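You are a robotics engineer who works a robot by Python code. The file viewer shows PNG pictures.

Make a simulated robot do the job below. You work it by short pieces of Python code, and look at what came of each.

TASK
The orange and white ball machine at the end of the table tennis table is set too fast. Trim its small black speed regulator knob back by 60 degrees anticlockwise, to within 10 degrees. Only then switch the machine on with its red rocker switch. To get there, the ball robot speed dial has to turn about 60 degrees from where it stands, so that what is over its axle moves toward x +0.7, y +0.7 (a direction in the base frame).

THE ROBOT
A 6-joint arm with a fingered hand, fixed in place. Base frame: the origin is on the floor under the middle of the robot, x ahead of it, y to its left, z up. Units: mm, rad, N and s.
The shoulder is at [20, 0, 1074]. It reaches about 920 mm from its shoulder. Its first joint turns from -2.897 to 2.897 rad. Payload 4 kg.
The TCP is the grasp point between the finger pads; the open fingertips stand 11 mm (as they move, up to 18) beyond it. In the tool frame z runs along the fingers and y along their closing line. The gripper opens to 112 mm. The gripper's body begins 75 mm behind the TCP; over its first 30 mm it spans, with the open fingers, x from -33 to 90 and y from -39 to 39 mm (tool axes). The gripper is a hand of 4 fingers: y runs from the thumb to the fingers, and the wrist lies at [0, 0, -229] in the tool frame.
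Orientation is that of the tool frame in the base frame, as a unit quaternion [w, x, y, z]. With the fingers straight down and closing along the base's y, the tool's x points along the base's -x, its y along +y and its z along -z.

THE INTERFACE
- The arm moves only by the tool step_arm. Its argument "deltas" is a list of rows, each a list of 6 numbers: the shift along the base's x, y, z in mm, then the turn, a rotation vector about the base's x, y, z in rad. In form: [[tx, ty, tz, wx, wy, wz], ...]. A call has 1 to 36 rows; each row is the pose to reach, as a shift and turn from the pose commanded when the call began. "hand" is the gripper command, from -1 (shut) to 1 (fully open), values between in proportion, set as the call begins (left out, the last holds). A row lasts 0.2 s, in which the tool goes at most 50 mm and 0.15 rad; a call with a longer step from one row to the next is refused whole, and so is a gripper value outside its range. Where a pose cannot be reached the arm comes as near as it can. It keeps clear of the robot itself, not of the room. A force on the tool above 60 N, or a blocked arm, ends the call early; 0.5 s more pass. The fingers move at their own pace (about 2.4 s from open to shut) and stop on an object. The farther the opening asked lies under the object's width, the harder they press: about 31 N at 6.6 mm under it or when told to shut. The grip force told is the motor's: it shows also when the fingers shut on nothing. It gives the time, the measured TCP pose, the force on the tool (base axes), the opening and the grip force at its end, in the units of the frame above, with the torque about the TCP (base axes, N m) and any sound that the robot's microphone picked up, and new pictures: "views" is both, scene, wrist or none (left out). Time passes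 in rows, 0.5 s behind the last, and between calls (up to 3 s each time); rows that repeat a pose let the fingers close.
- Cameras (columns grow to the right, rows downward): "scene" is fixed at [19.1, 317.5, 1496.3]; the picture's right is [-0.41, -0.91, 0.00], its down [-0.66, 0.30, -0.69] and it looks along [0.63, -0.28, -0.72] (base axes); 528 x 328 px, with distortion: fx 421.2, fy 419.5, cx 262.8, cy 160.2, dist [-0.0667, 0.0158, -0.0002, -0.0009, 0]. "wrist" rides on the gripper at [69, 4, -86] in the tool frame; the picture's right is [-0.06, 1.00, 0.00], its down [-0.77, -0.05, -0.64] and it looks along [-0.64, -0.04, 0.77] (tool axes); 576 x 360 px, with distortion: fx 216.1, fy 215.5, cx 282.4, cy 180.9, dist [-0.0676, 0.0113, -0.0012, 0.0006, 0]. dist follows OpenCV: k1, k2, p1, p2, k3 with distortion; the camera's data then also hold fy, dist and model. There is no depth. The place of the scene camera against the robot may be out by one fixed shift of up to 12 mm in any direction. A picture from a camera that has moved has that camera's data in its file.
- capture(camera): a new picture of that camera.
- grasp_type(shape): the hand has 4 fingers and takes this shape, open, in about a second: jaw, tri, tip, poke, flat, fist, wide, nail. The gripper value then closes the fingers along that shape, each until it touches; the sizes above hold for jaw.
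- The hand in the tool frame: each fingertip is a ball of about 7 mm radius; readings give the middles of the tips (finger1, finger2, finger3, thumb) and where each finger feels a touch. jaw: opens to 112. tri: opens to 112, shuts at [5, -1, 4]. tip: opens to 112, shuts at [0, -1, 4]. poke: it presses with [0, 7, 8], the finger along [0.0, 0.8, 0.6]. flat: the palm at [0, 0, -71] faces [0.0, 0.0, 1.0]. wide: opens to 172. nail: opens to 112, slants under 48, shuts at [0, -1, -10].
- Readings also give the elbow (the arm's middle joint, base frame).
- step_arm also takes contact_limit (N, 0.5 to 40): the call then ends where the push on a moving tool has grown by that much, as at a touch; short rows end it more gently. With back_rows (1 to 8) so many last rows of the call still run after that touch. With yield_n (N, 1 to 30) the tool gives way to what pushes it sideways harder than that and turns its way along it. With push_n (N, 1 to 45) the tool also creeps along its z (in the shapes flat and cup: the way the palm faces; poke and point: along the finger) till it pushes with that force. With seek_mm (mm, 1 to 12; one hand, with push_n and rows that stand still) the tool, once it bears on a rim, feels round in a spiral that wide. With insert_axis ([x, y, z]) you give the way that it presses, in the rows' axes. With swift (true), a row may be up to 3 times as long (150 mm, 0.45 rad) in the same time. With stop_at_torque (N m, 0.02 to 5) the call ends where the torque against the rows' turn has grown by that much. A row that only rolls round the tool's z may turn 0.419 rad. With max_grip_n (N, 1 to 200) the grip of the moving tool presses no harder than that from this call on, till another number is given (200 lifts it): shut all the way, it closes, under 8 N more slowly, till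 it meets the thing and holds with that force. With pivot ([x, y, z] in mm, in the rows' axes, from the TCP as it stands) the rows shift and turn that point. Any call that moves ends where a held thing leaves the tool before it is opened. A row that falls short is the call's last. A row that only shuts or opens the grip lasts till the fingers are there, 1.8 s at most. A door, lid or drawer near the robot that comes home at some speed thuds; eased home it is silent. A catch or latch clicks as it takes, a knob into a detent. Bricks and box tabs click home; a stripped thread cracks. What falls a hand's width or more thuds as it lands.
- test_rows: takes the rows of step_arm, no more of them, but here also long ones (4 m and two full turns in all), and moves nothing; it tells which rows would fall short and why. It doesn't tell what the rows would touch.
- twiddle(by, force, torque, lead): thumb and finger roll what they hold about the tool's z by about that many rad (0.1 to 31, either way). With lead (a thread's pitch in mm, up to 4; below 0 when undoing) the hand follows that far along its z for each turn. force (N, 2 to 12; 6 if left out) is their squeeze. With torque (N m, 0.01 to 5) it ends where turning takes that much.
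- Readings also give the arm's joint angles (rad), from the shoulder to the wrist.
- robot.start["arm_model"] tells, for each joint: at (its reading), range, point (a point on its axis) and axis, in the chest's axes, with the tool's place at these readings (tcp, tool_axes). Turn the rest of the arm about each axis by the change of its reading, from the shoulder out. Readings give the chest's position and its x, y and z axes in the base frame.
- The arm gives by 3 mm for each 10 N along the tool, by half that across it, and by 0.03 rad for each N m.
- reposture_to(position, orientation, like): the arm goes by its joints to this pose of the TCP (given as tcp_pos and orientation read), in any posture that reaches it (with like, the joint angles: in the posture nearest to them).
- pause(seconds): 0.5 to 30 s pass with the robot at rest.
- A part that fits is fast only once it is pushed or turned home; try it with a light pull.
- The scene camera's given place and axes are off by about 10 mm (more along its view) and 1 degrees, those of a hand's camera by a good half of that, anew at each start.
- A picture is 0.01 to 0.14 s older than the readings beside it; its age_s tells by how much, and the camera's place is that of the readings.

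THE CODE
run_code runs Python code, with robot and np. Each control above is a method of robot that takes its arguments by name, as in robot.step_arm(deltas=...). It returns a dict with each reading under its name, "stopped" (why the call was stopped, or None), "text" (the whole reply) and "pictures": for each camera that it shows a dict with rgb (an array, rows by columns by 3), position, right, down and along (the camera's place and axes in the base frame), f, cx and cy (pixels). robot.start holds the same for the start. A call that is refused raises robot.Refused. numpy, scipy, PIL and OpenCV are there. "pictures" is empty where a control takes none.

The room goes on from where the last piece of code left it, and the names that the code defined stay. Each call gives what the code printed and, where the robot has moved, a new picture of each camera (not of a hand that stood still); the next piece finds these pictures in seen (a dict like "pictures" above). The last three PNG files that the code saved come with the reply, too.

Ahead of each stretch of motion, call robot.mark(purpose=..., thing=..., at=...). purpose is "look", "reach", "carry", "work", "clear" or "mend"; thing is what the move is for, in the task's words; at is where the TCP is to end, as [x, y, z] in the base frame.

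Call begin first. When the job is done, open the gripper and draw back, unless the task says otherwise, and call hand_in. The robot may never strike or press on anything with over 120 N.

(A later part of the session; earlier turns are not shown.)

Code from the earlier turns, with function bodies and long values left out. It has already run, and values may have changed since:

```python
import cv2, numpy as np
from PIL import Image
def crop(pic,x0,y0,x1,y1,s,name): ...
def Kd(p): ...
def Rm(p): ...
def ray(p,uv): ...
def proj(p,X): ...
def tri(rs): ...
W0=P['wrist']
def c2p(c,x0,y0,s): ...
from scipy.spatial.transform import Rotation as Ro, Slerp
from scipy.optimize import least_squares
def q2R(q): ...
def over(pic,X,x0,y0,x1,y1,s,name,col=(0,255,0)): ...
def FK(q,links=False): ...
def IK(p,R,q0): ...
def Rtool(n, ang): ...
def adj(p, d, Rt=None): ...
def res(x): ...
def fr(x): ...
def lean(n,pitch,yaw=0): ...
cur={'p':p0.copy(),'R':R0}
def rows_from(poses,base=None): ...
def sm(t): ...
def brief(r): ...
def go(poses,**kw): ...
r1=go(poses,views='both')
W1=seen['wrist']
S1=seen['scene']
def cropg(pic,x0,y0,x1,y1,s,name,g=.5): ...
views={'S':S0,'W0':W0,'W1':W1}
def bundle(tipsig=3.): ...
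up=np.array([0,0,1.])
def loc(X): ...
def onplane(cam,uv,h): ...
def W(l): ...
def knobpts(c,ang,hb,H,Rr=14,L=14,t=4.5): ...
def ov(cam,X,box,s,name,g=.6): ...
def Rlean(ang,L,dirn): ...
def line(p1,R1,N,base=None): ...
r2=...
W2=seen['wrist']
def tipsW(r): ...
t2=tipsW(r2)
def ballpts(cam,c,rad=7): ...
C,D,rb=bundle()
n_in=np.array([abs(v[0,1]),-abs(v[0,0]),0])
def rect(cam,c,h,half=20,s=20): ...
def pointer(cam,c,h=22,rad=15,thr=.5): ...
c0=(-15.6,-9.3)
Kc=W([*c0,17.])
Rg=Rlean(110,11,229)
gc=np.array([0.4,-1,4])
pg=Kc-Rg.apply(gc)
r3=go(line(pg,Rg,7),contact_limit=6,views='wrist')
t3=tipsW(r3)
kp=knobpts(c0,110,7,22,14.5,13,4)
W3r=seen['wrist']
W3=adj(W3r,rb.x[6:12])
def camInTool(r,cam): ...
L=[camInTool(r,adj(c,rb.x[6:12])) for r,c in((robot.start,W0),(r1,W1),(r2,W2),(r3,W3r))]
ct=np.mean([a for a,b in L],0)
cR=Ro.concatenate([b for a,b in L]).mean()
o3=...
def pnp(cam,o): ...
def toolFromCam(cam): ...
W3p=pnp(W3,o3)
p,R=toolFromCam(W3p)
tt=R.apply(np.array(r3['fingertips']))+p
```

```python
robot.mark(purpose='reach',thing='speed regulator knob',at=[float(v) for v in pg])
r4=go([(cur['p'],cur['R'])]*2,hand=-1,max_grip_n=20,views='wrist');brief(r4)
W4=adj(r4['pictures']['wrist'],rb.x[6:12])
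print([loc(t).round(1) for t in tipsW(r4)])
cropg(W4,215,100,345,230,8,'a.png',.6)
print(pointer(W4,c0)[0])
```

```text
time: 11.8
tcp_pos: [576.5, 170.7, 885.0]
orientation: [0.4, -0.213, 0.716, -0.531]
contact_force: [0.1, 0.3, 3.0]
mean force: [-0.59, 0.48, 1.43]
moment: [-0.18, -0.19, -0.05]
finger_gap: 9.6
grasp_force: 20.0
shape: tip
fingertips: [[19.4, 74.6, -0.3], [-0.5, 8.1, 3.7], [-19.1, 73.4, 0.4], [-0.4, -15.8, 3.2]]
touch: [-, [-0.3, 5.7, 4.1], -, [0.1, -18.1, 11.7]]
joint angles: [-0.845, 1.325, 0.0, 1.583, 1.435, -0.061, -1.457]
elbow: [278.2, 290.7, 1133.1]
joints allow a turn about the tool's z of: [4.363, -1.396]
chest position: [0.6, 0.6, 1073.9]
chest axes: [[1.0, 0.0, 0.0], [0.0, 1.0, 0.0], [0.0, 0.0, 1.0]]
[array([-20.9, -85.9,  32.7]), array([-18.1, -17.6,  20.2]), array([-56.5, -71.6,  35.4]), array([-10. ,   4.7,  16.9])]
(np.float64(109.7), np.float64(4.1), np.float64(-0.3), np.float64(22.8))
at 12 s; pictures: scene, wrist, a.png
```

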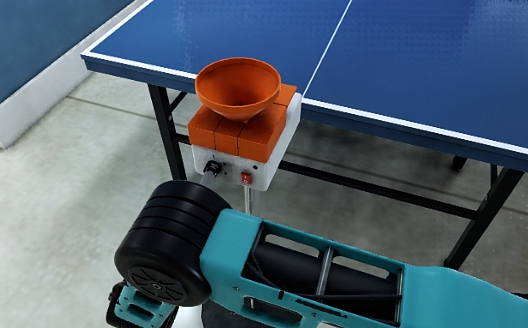

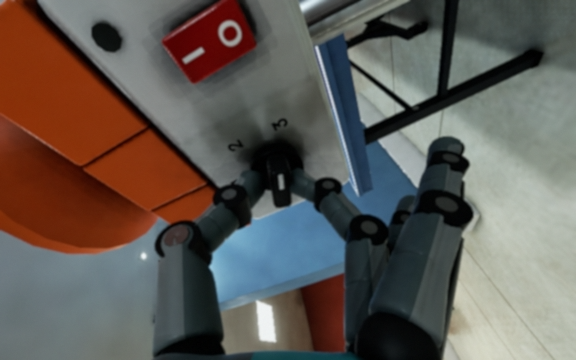

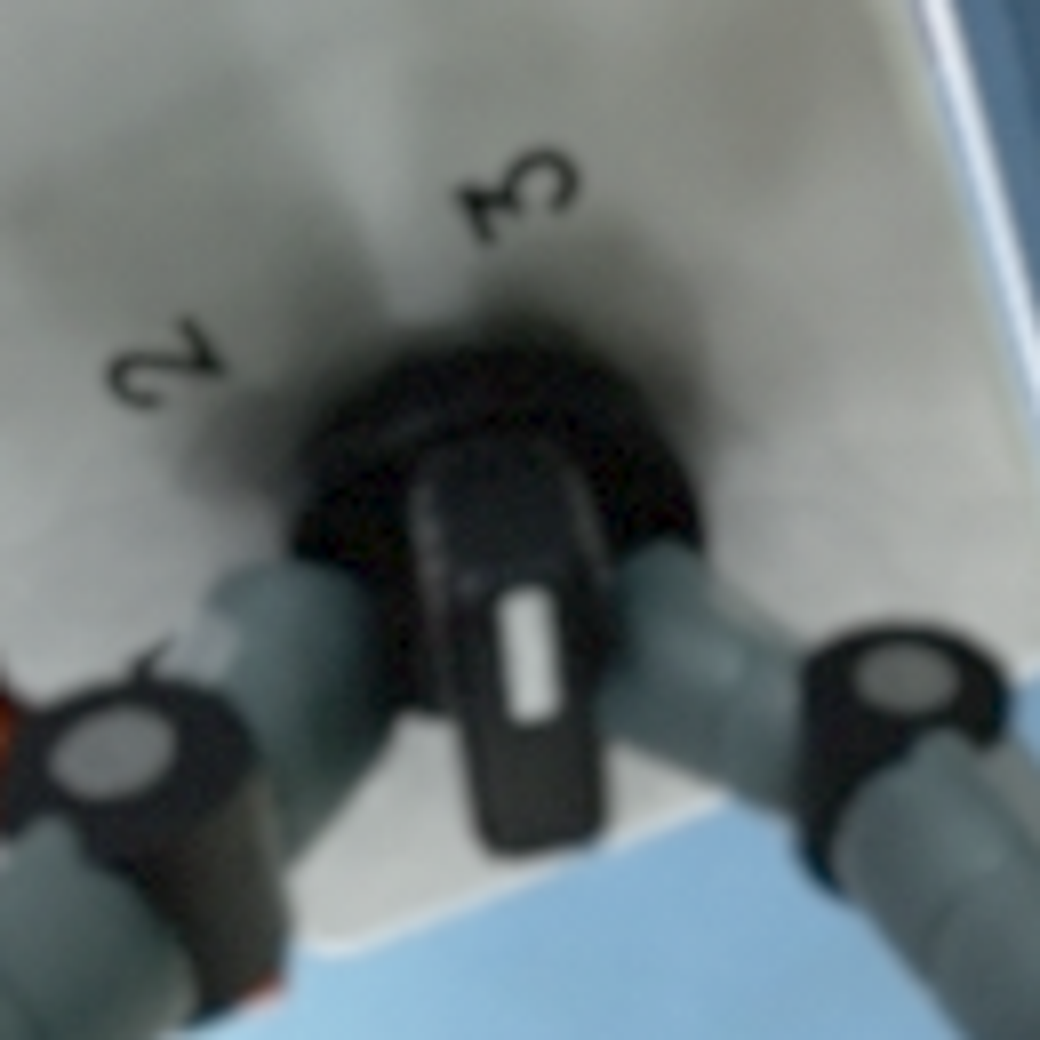

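```python
piv=cur['p']+cur['R'].apply([-0.4,-0.8,4])
def turn(deg,N):
    o=[]
    for i in range(1,N+1):
        t=i/N;s=.5*t+.5*sm(t);Q=Ro.from_rotvec(-n_in*np.radians(deg)*s)
        o.append((piv+Q.apply(cur['p']-piv),Q*cur['R']))
    return o
poses=turn(60,13)
print('top moves toward',np.cross(-n_in,up))
t=robot.test_rows(deltas=rows_from(poses));print(t['text'])
if 'every row is in reach' in t['text']:
    robot.mark(purpose='work',thing='speed regulator knob',at=[float(v) for v in poses[-1][0]])
    r5=go(poses,stop_at_torque=0.7,views='wrist');brief(r5)
    W5=adj(r5['pictures']['wrist'],rb.x[6:12])
    print([loc(t).round(1) for t in tipsW(r5)])
    cropg(W5,215,100,345,230,8,'a.png',.6)
    b,im=pointer(W5,c0);print(b)
    Image.fromarray(rect(W5,c0,22,40,10)[0]).save('b.png')
```

```text
top moves toward [ 0.70194857  0.71222764 -0.        ]
every row is in reach
fingertips at the last pose, as now bent (base frame): [[527.0, 135.0, 844.0], [576.0, 165.0, 880.0], [546.0, 157.0, 820.0], [589.0, 174.0, 899.0]]
time: 14.8
tcp_pos: [578.2, 170.1, 888.3]
orientation: [-0.018, 0.513, -0.572, 0.64]
contact_force: [-8.0, -1.3, 3.2]
moment: [-0.15, -0.14, 0.12]
finger_gap: 10.0
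grasp_force: 20.5
shape: tip
fingertips: [[18.4, 66.1, 3.1], [-0.3, 8.7, 4.5], [-18.4, 74.4, -1.2], [-0.4, -15.8, 3.2]]
touch: [-, [-0.3, 5.0, 3.8], -, [-0.5, -18.4, 11.7]]
joint angles: [-0.84, 1.34, 0.0, 1.372, 1.436, 0.148, -2.688]
elbow: [280.3, 283.9, 1126.7]
joints allow a turn about the tool's z of: [5.585, -0.175]
chest position: [0.4, 0.6, 1073.9]
chest axes: [[1.0, 0.0, 0.0002], [0.0, 1.0, 0.0], [-0.0002, 0.0, 1.0]]
[array([ 41.4, -45. ,  26.6]), array([ -9.7, -14. ,  17.8]), array([ 18.4, -73.8,  35.5]), array([-25.5,   4.5,  15.2])]
None
at 15 s; pictures: scene, wrist, a.png, b.png
```

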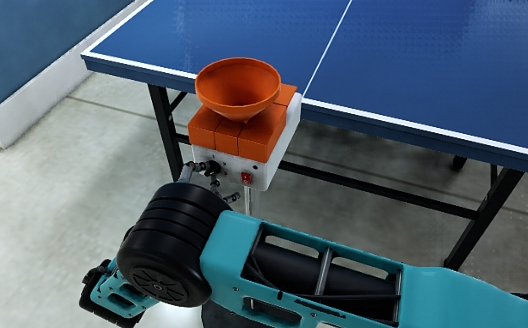

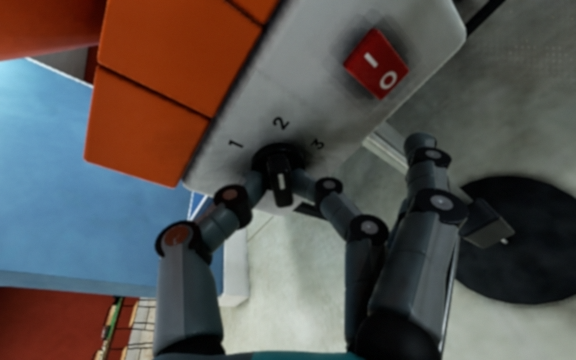

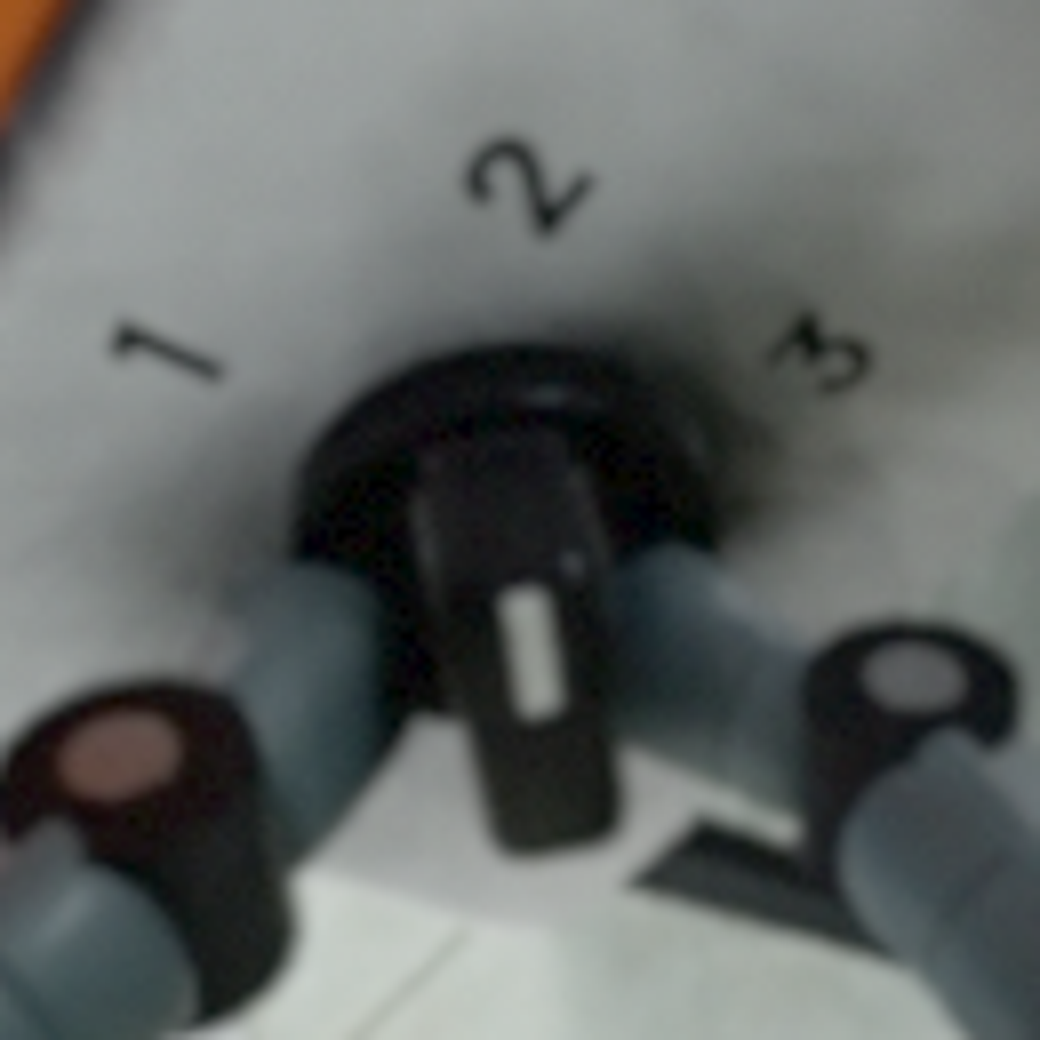

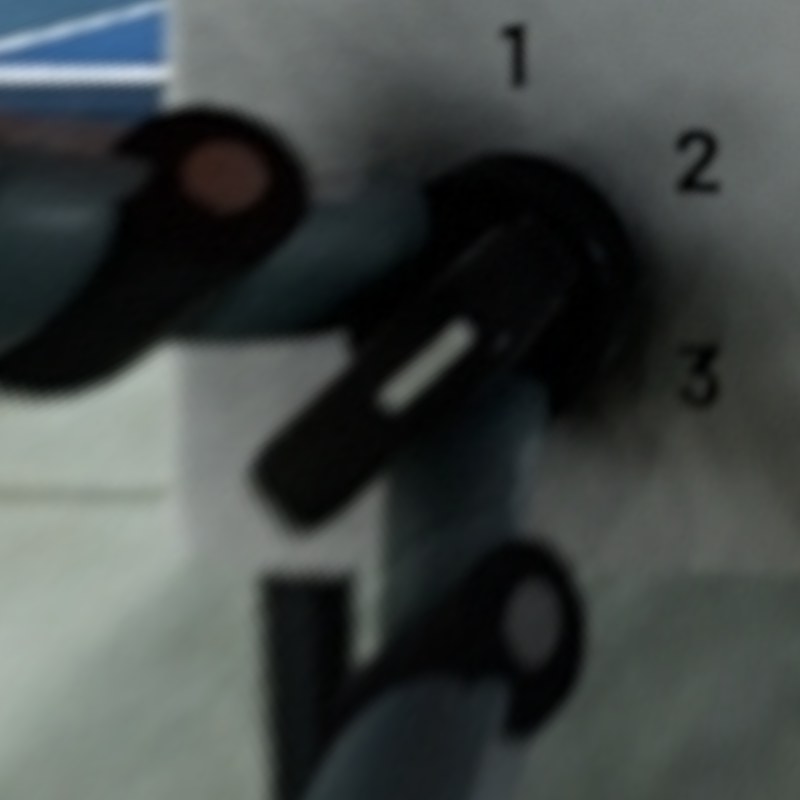

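```python
def pointer(cam,c,h=22):
    from scipy import ndimage as ni
    im,U,V=rect(cam,c,h);g=im.astype(float).mean(2)
    thr=.6*g[np.hypot(U,V)<8].max()
    lab,n=ni.label((g>thr)&(np.hypot(U,V)<19));best=None
    for i in range(1,n+1):
        mm=lab==i;cu,cv=U[mm].mean(),V[mm].mean();ar=mm.sum()/400
        if 8<ar<60 and np.hypot(cu,cv)<10:
            w=g[mm]-.9*thr;cov=np.cov(np.array([U[mm],V[mm]]),aweights=w);e,ev=np.linalg.eigh(cov);d=ev[:,1]
            if d[0]<0:d=-d
            best=tuple(round(float(v),1) for v in(np.degrees(np.arctan2(d[0],d[1])),cu,cv,ar))
    return best,im
W5=adj(seen['wrist'],rb.x[6:12])
print(pointer(C['W2'],c0)[0],pointer(W3p,c0)[0],pointer(W5,c0)[0]);print(cur['p'])
ov(W5,np.array([D[k] for k in D]),(80,0,440,230),3,'a.png',1)
a=np.hstack([np.asarray(S['rgb'])[45:215,170:320] for S in(S1,seen['scene'])])
Image.fromarray(a.astype(np.uint8)).resize((1200,680),Image.BICUBIC).save('b.png')
g=lambda S:cv2.cvtColor(np.asarray(S['rgb']).astype(np.uint8),cv2.COLOR_RGB2GRAY)[55:150,185:305].astype(np.float32)
print(cv2.phaseCorrelate(g(S1),g(seen['scene'])))
```

```text
(110.1, 6.4, -2.3, 25.5) (109.9, 5.3, -2.0, 21.9) (47.4, 2.7, 3.3, 24.3)
[578.37423017 170.67837407 885.99929173]
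((-0.031324166311023305, -0.024795226264728853), 0.9890692123936282)
at 15 s; pictures: a.png, b.png
```

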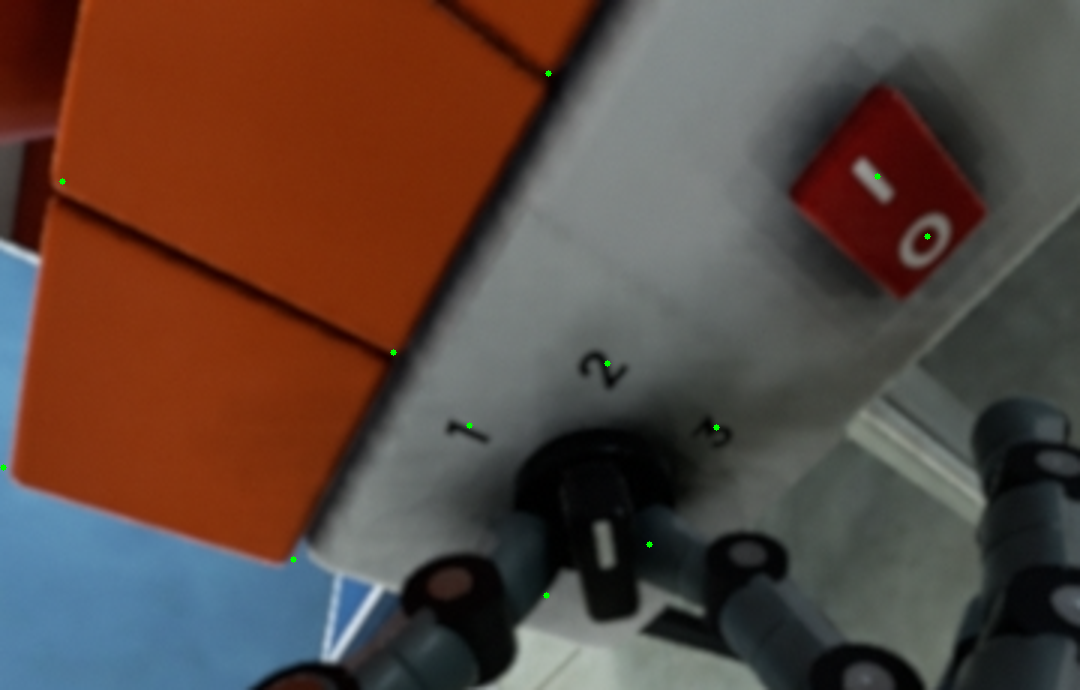

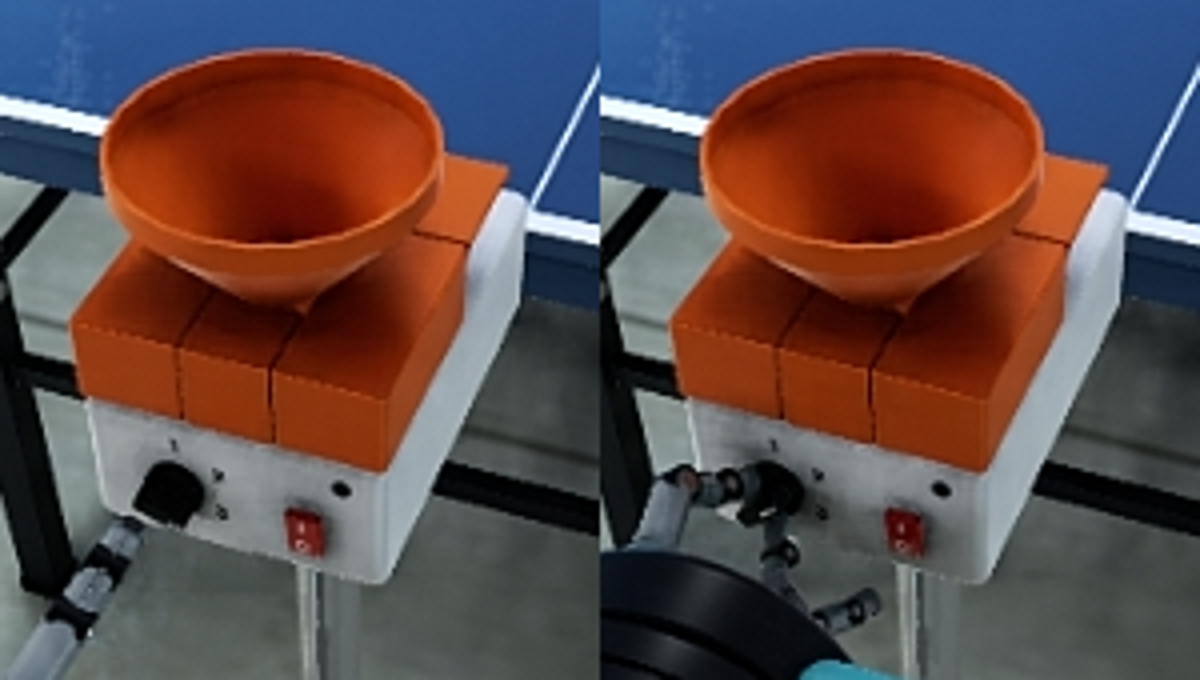

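```python
Isw=D['I'];print(loc(Isw))
q5=np.array(r5['joint angles'])
for ang,L,dn in((50,11,169),(60,12,190),(65,14,200),(70,16,200),(80,16,200)):
    R=Rlean(ang,L,dn)
    print(ang,L,dn,[IK(Isw-d*n_in-R.apply([0,7,8]),R,q5)[0].round(2) for d in(50,0)])
```

```text
[54.66198251 -6.84878469  9.44866337]
50 11 169 [array([-0.94,  1.24,  0.  ,  1.77,  1.41,  0.21, -2.38]), array([-0.83,  1.24,  0.  ,  1.75,  1.4 ,  0.1 , -2.41])]
60 12 190 [array([-0.95,  1.2 ,  0.  ,  1.86,  1.37,  0.13, -2.14]), array([-0.83,  1.21,  0.  ,  1.85,  1.37,  0.02, -2.18])]
65 14 200 [array([-0.95,  1.18,  0.  ,  1.93,  1.34,  0.07, -2.02]), array([-0.83,  1.18,  0.  ,  1.91,  1.34, -0.04, -2.06])]
70 16 200 [array([-0.94,  1.15,  0.  ,  1.95,  1.31,  0.06, -1.93]), array([-0.82,  1.15,  0.  ,  1.93,  1.31, -0.05, -1.98])]
80 16 200 [array([-0.94,  1.15,  0.  ,  1.96,  1.31,  0.05, -1.75]), array([-0.82,  1.15,  0.  ,  1.94,  1.31, -0.06, -1.8 ])]
at 15 s; pictures: none, as the robot has not moved
```

```python
Rs=Rlean(55,11,180)
press=W([54.7,-4.5,9.7])
ps=press-48*n_in-Rs.apply([0,7,8])
pA=cur['p'].copy();RA=cur['R']
poses=[(pA,RA)]*2
b1=pA-45*n_in;b2=pA-50*n_in+(ps-pA-((ps-pA)@n_in)*n_in)*.15
sl=Slerp([0,1],Ro.concatenate([RA,Rs]));N=10
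for i in range(1,N+1):
    t=i/N;s=.5*t+.5*sm(t)
    poses.append(((1-s)**3*pA+3*s*(1-s)**2*b1+3*s*s*(1-s)*b2+s**3*ps,sl(s*s)))
for p,R in poses: print(loc(p+R.apply([0,19,5])).round(),loc(p+R.apply([0,-21,3])).round())
t=robot.test_rows(deltas=rows_from(poses));print(t['text'])
if 'every row is in reach' in t['text']:
    robot.mark(purpose='clear',thing='speed regulator knob',at=[float(v) for v in ps])
    r6=go(poses,hand=-0.5,views='wrist');brief(r6)
    W6=adj(r6['pictures']['wrist'],rb.x[6:12])
    b,im=pointer(W6,c0);print(b)
    Image.fromarray(rect(W6,(20,-5),22,65,7)[0]).save('b.png')
```

```text
[ -3. -24.  19.] [-29.   6.  15.]
[ -3. -24.  19.] [-29.   6.  15.]
[ -3. -24.  28.] [-29.   6.  23.]
[ -3. -24.  37.] [-28.   7.  33.]
[ -1. -24.  47.] [-26.   7.  42.]
[  3. -23.  55.] [-23.   8.  50.]
[  8. -22.  60.] [-17.   9.  56.]
[ 17. -21.  64.] [-8. 10. 59.]
[ 27. -19.  65.] [ 3. 12. 60.]
[ 39. -17.  65.] [16. 15. 60.]
[ 51. -15.  64.] [28. 17. 59.]
[ 62. -14.  63.] [39. 19. 58.]
every row is in reach
fingertips at the last pose, as now bent (base frame): [[460.0, 119.0, 856.0], [499.0, 148.0, 891.0], [471.0, 144.0, 828.0], [511.0, 156.0, 911.0]]
time: 19.5
tcp_pos: [498.8, 153.5, 899.8]
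orientation: [-0.058, 0.496, -0.59, 0.634]
contact_force: [0.1, 0.1, -0.1]
moment: [0.0, 0.0, -0.03]
finger_gap: 27.7
grasp_force: 0.1
shape: tip
fingertips: [[19.5, 85.8, -9.8], [-0.6, 20.3, 4.6], [-18.6, 84.4, -8.3], [-0.8, -21.5, 2.6]]
joint angles: [-0.944, 1.216, 0.0, 1.813, 1.396, 0.173, -2.26]
elbow: [240.2, 304.2, 1176.6]
joints allow a turn about the tool's z of: [5.236, -0.698]
chest position: [0.6, 0.6, 1073.9]
chest axes: [[1.0, 0.0, 0.0], [0.0, 1.0, 0.0], [0.0, 0.0, 1.0]]
None
at 20 s; pictures: scene, wrist, b.png
```

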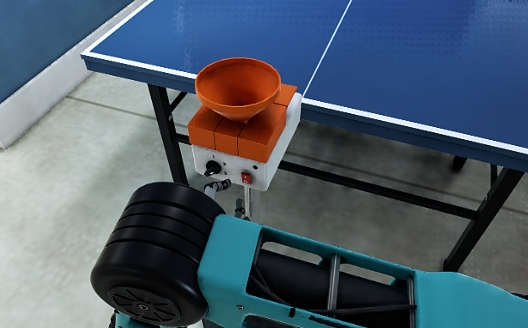

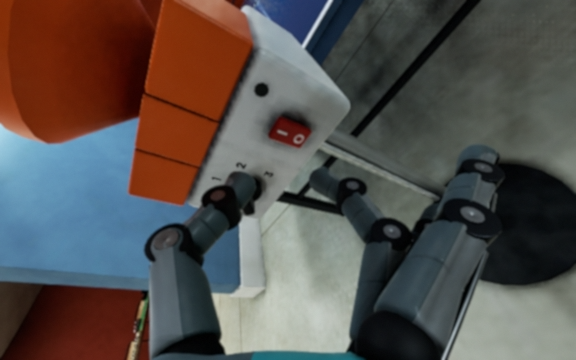

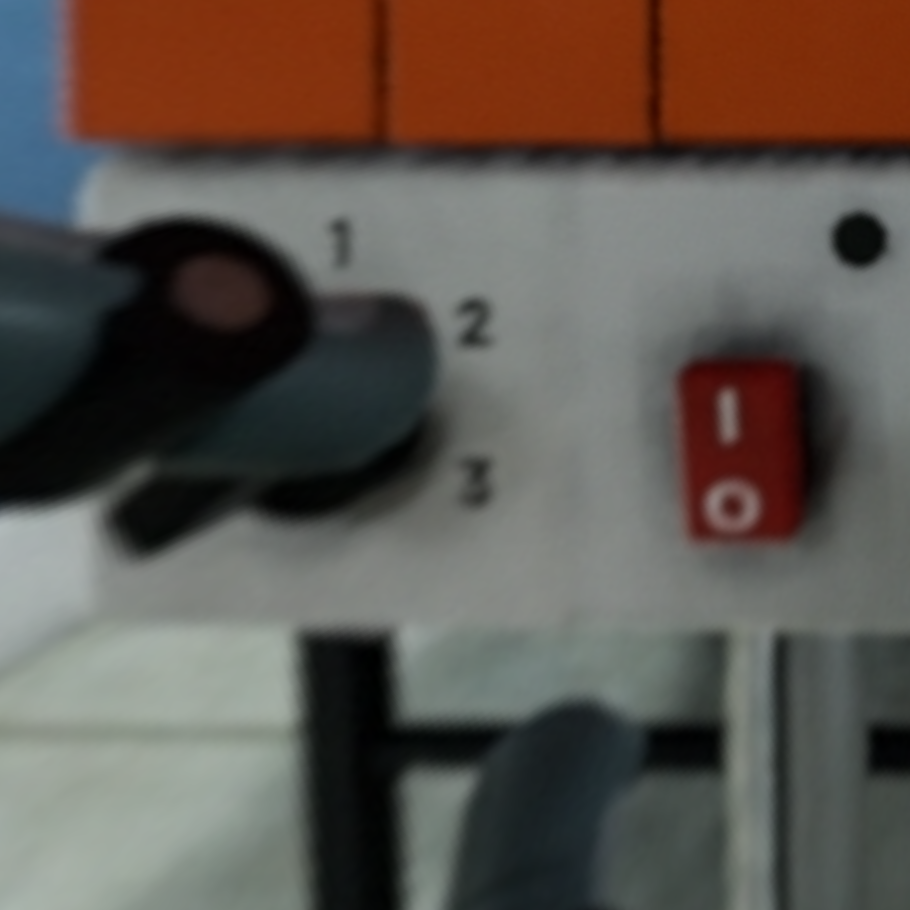

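```python
robot.mark(purpose='reach',thing='red rocker switch',at=[float(v) for v in press-Rs.apply([0,7,8])])
r7=robot.grasp_type(shape='poke');print(r7['text'])
w=robot.capture(camera='wrist');W7r=w['pictures']['wrist'];W7=adj(W7r,rb.x[6:12])
print(pointer(W7,c0)[0])
t7=tipsW(r7);print([loc(t).round(1) for t in t7])
kp2=knobpts(c0,47.5,7,22,14.5,13,4)
ov(W7,np.vstack([kp2]+[ballpts(W7,t) for t in t7]),(200,100,400,260),6,'a.png',.7)
s=robot.capture(camera='scene')['pictures']['scene'];S7=adj(s,rb.x[:6])
ov(S7,np.vstack([kp2[80:]]),(190,145,270,215),12,'b.png',.7)
```

```text
time: 21.1
tcp_pos: [498.6, 153.3, 899.8]
orientation: [-0.058, 0.496, -0.59, 0.634]
contact_force: [0.6, 0.2, -0.5]
moment: [0.0, 0.0, 0.01]
finger_gap: 0.0
grasp_force: 0.1
shape: poke
fingertips: [[19.4, 5.4, -26.4], [0.3, 8.8, -24.8], [-19.4, 7.3, -25.1], [0.2, 4.1, 3.3]]
joint angles: [-0.944, 1.216, 0.0, 1.813, 1.396, 0.173, -2.262]
elbow: [240.2, 304.2, 1176.6]
chest position: [0.6, 0.6, 1073.9]
chest axes: [[1.0, 0.0, 0.0], [0.0, 1.0, 0.0], [0.0, 0.0, 1.0]]
(52.0, 3.6, 7.3, 18.5)
[array([71.6, 16.5, 90.5]), array([57.8,  2.8, 91.4]), array([40.8, -7. , 93.6]), array([55.1,  1.2, 63.1])]
at 21 s; pictures: scene, wrist, a.png, b.png
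```

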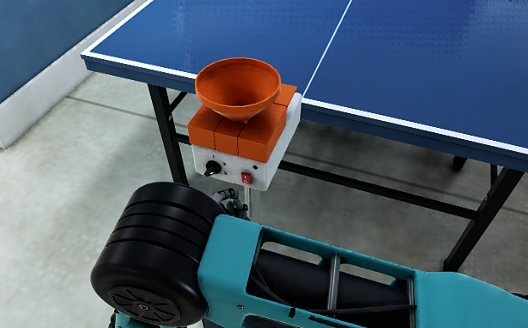

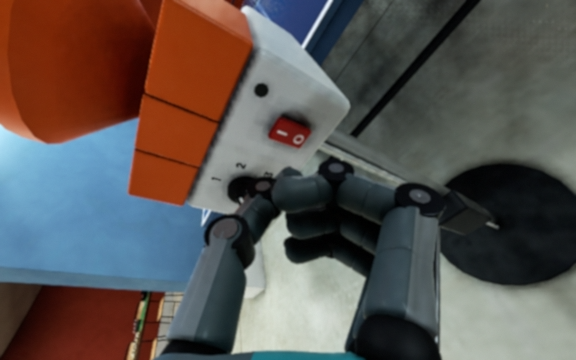

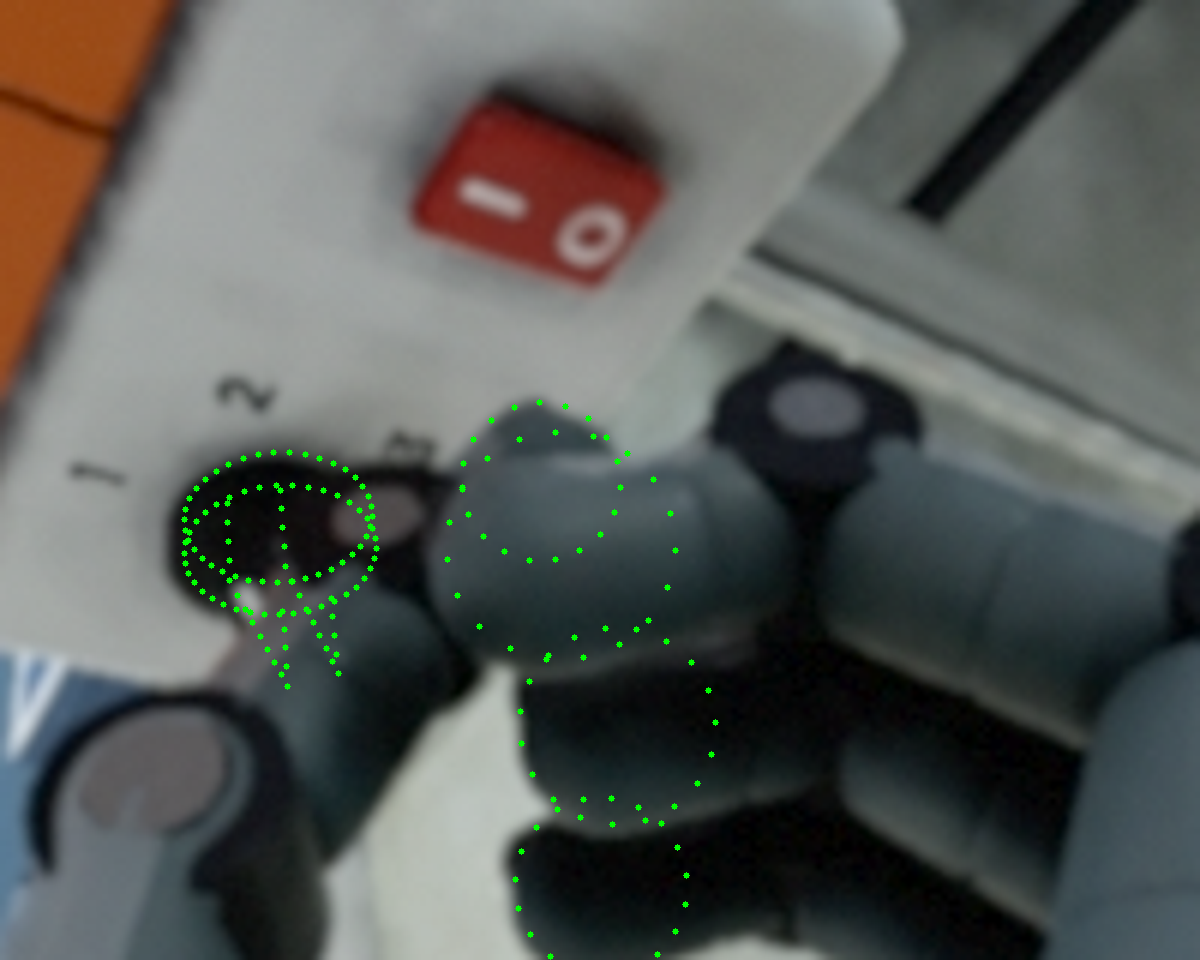

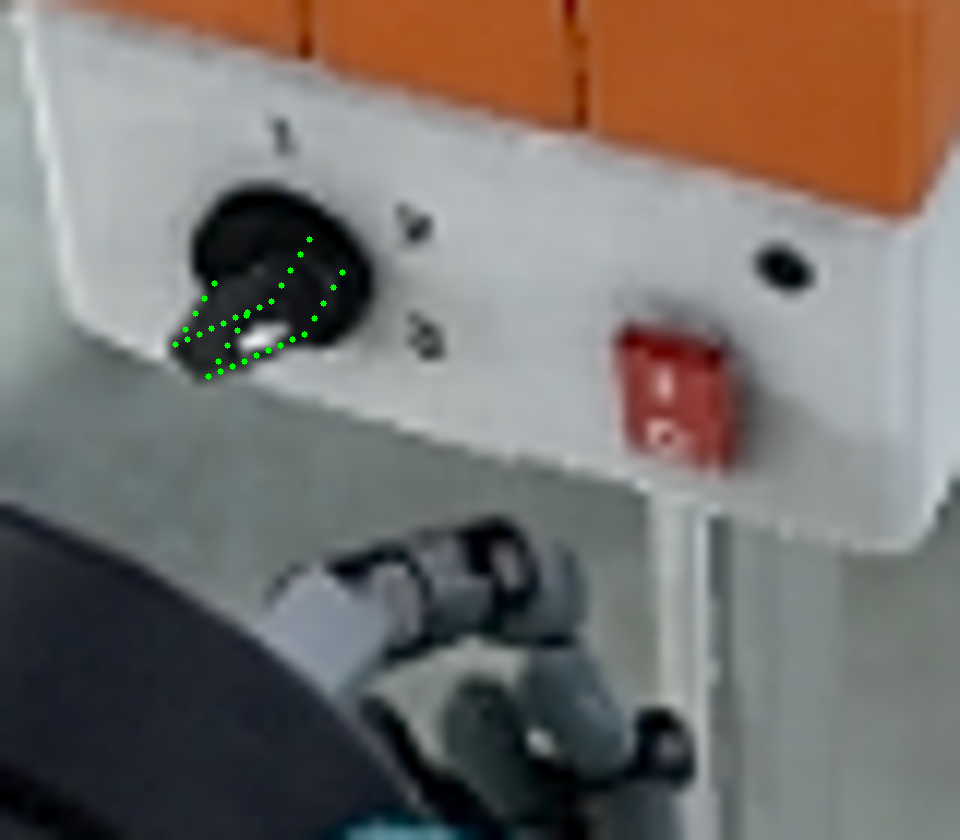

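```python
tipc=np.array([0.2,4.1,3.3])
def at_h(h): return W([54.3,-4.2,h+8.0])-Rs.apply(tipc)   # h: height of the thumb's front over the panel
print(loc(cur['p']+Rs.apply(tipc)))
pst=cur['p'].copy();p1=at_h(14)
poses=[(pst+(p1-pst)*s,Rs) for s in np.linspace(0,1,10)[1:]]
poses+=[(at_h(h),Rs) for h in (12,10.5,9,7.7,6.4,5.2,4,3,2,1.2)]
poses+=[(at_h(h),Rs) for h in (7,16,28,38)]
t=robot.test_rows(deltas=rows_from(poses));print(t['text'])
if 'every row is in reach' in t['text']:
    robot.mark(purpose='work',thing='red rocker switch',at=[float(v) for v in at_h(6)])
    r8=go(poses,contact_limit=10,back_rows=4,views='both');brief(r8)
    cropg(r8['pictures']['wrist'],200,60,400,220,6,'a.png',.8)
    crop(r8['pictures']['scene'],190,145,280,215,11,'b.png')
```

```text
[53.20045874 -1.15869453 61.83848448]
every row is in reach
fingertips at the last pose, as now bent (base frame): [[481.0, 145.0, 907.0], [489.0, 156.0, 893.0], [499.0, 169.0, 883.0], [511.0, 138.0, 892.0]]
time: 26.7
tcp_pos: [507.6, 145.5, 895.5]
orientation: [-0.058, 0.496, -0.589, 0.635]
contact_force: [-0.3, -0.7, -0.1]
moment: [0.0, 0.01, -0.01]
finger_gap: 0.0
grasp_force: 0.1
shape: poke
fingertips: [[18.9, 8.5, -26.2], [-0.8, 8.4, -27.7], [-19.0, 9.5, -28.2], [-0.8, -0.8, 3.8]]
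joint angles: [-0.918, 1.225, 0.0, 1.808, 1.395, 0.147, -2.262]
elbow: [249.7, 300.4, 1168.4]
joints allow a turn about the tool's z of: [5.236, -0.698]
a touch in row 19; it went on from row 20
chest position: [0.6, 0.6, 1073.9]
chest axes: [[1.0, 0.0, 0.0], [0.0, 1.0, 0.0], [0.0, 0.0, 1.0]]
heard: click
at 27 s; pictures: scene, wrist, a.png, b.png
```

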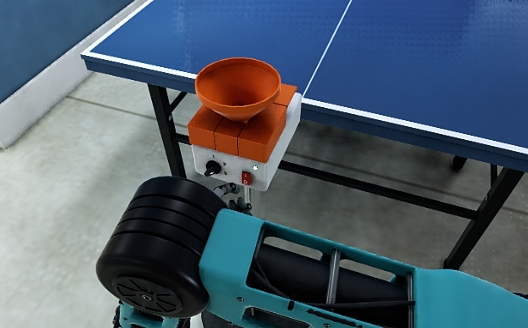

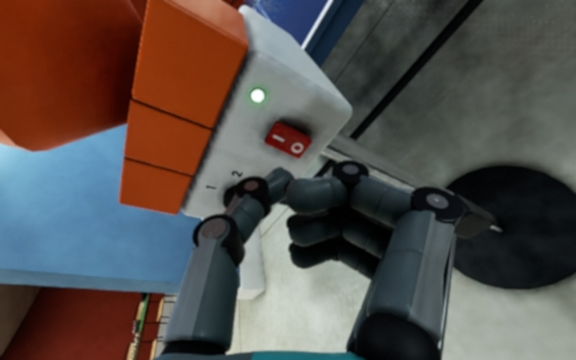

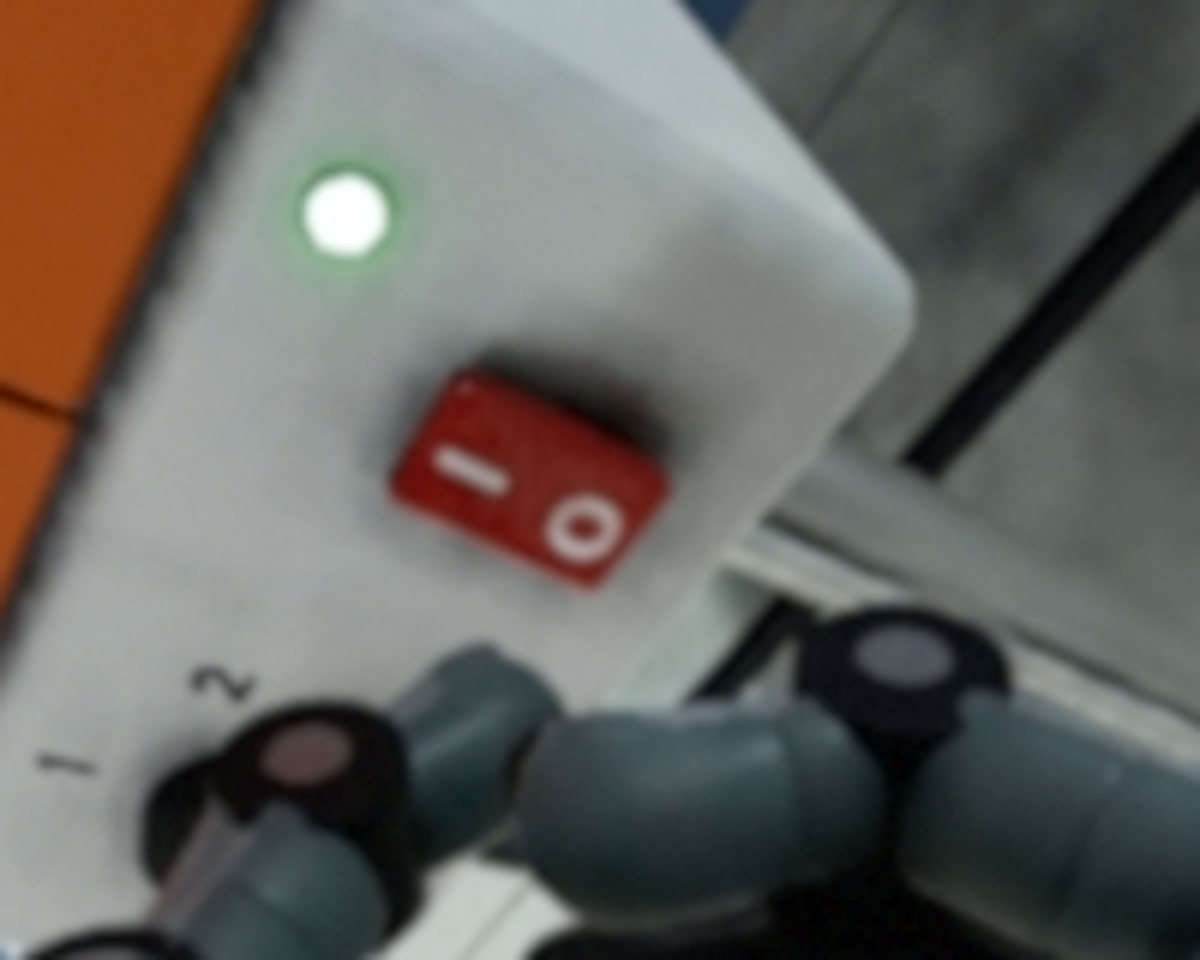

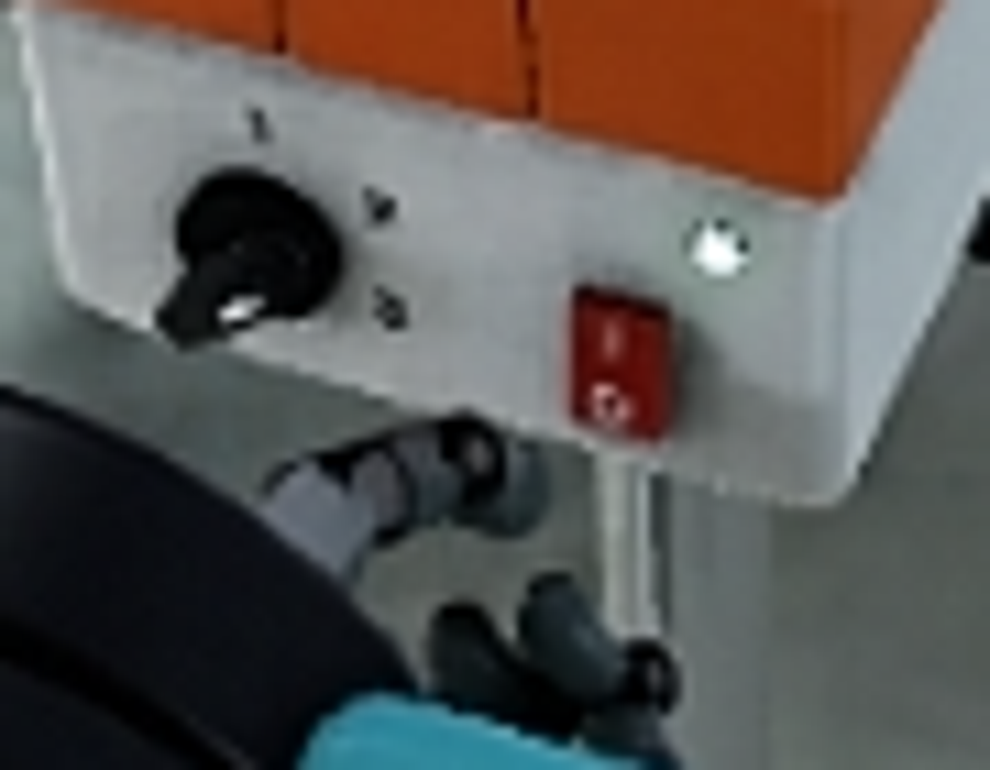

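```python
cur['p']=np.array(r8['tcp_pos']);
pe=cur['p']-80*Rs.apply([0,0,1.])+np.array([0,0,10.])
poses=line(pe,Rs,7)
t=robot.test_rows(deltas=rows_from(poses));print(t['text'])
if 'every row is in reach' in t['text']:
    robot.mark(purpose='clear',thing='red rocker switch',at=[float(v) for v in pe])
    r9=go(poses,hand=1)
    r10=robot.grasp_type(shape='jaw');print(r10['text'])
    W9=adj(robot.capture(camera='wrist')['pictures']['wrist'],rb.x[6:12])
    b,im=pointer(W9,c0);print(b)
    Image.fromarray(rect(W9,(20,-5),22,65,7)[0]).save('a.png')
    S9=robot.capture(camera='scene')['pictures']['scene'];print(cv2.phaseCorrelate(g(S1),g(S9)))
```

```text
every row is in reach
fingertips at the last pose, as now bent (base frame): [[419.0, 203.0, 930.0], [428.0, 216.0, 919.0], [437.0, 229.0, 908.0], [455.0, 197.0, 921.0]]
time: 31.9
tcp_pos: [451.4, 200.4, 920.8]
orientation: [-0.057, 0.496, -0.59, 0.634]
contact_force: [0.0, -0.6, 0.1]
moment: [0.01, -0.01, 0.01]
finger_gap: 111.1
grasp_force: 0.0
shape: jaw
fingertips: [[17.5, 58.6, 4.9], [-0.6, 59.1, 5.1], [-19.2, 60.3, 5.3], [0.0, -61.1, 5.6]]
joint angles: [-1.093, 1.169, 0.0, 1.827, 1.419, 0.325, -2.271]
elbow: [188.5, 330.9, 1189.0]
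chest position: [0.6, 0.6, 1073.9]
chest axes: [[1.0, 0.0, 0.0], [0.0, 1.0, 0.0], [0.0, 0.0, 1.0]]
(49.1, 2.5, 5.3, 34.0)
((-0.015534232390997715, -0.004108102368434174), 0.9980578238765399)
at 34 s; pictures: scene, wrist, a.png
```

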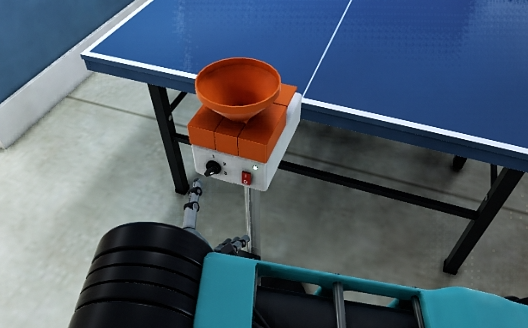

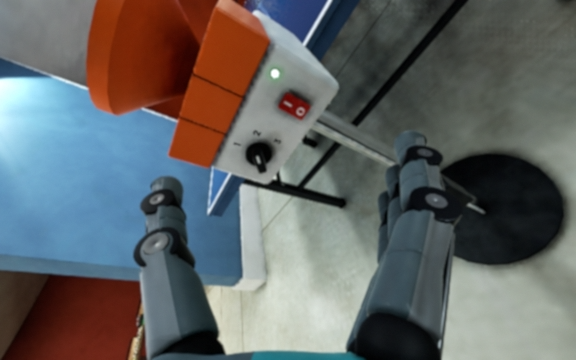

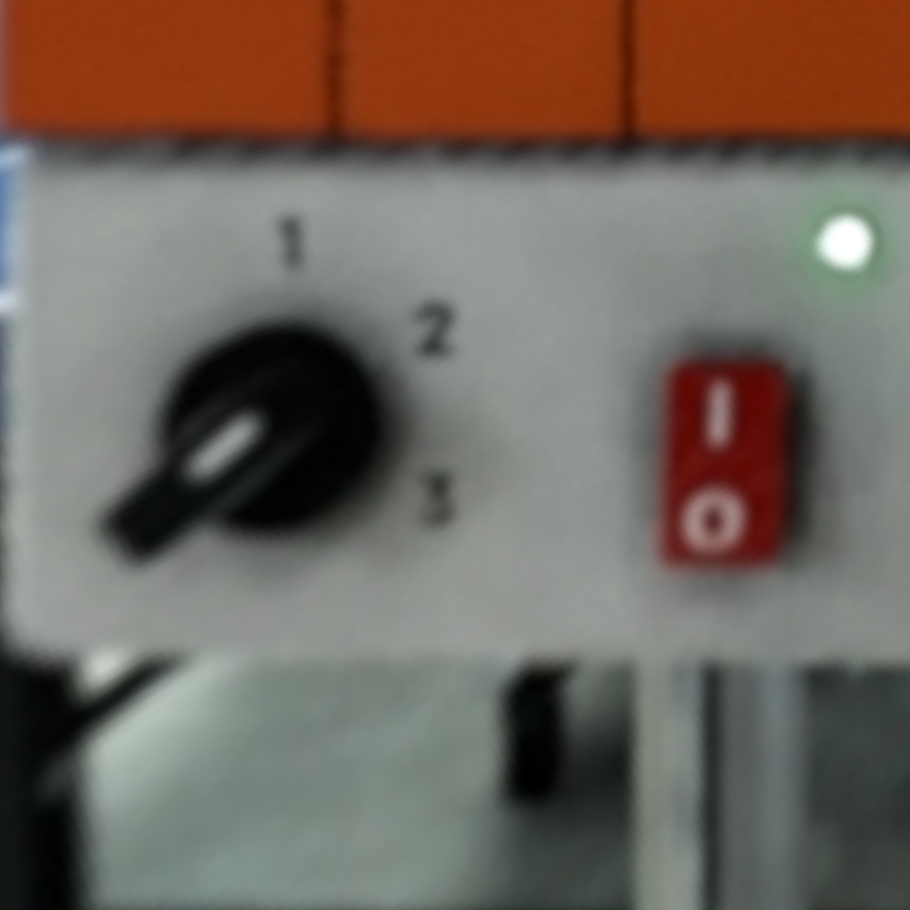

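Request:
hand_in()

```text
Handed in.
```

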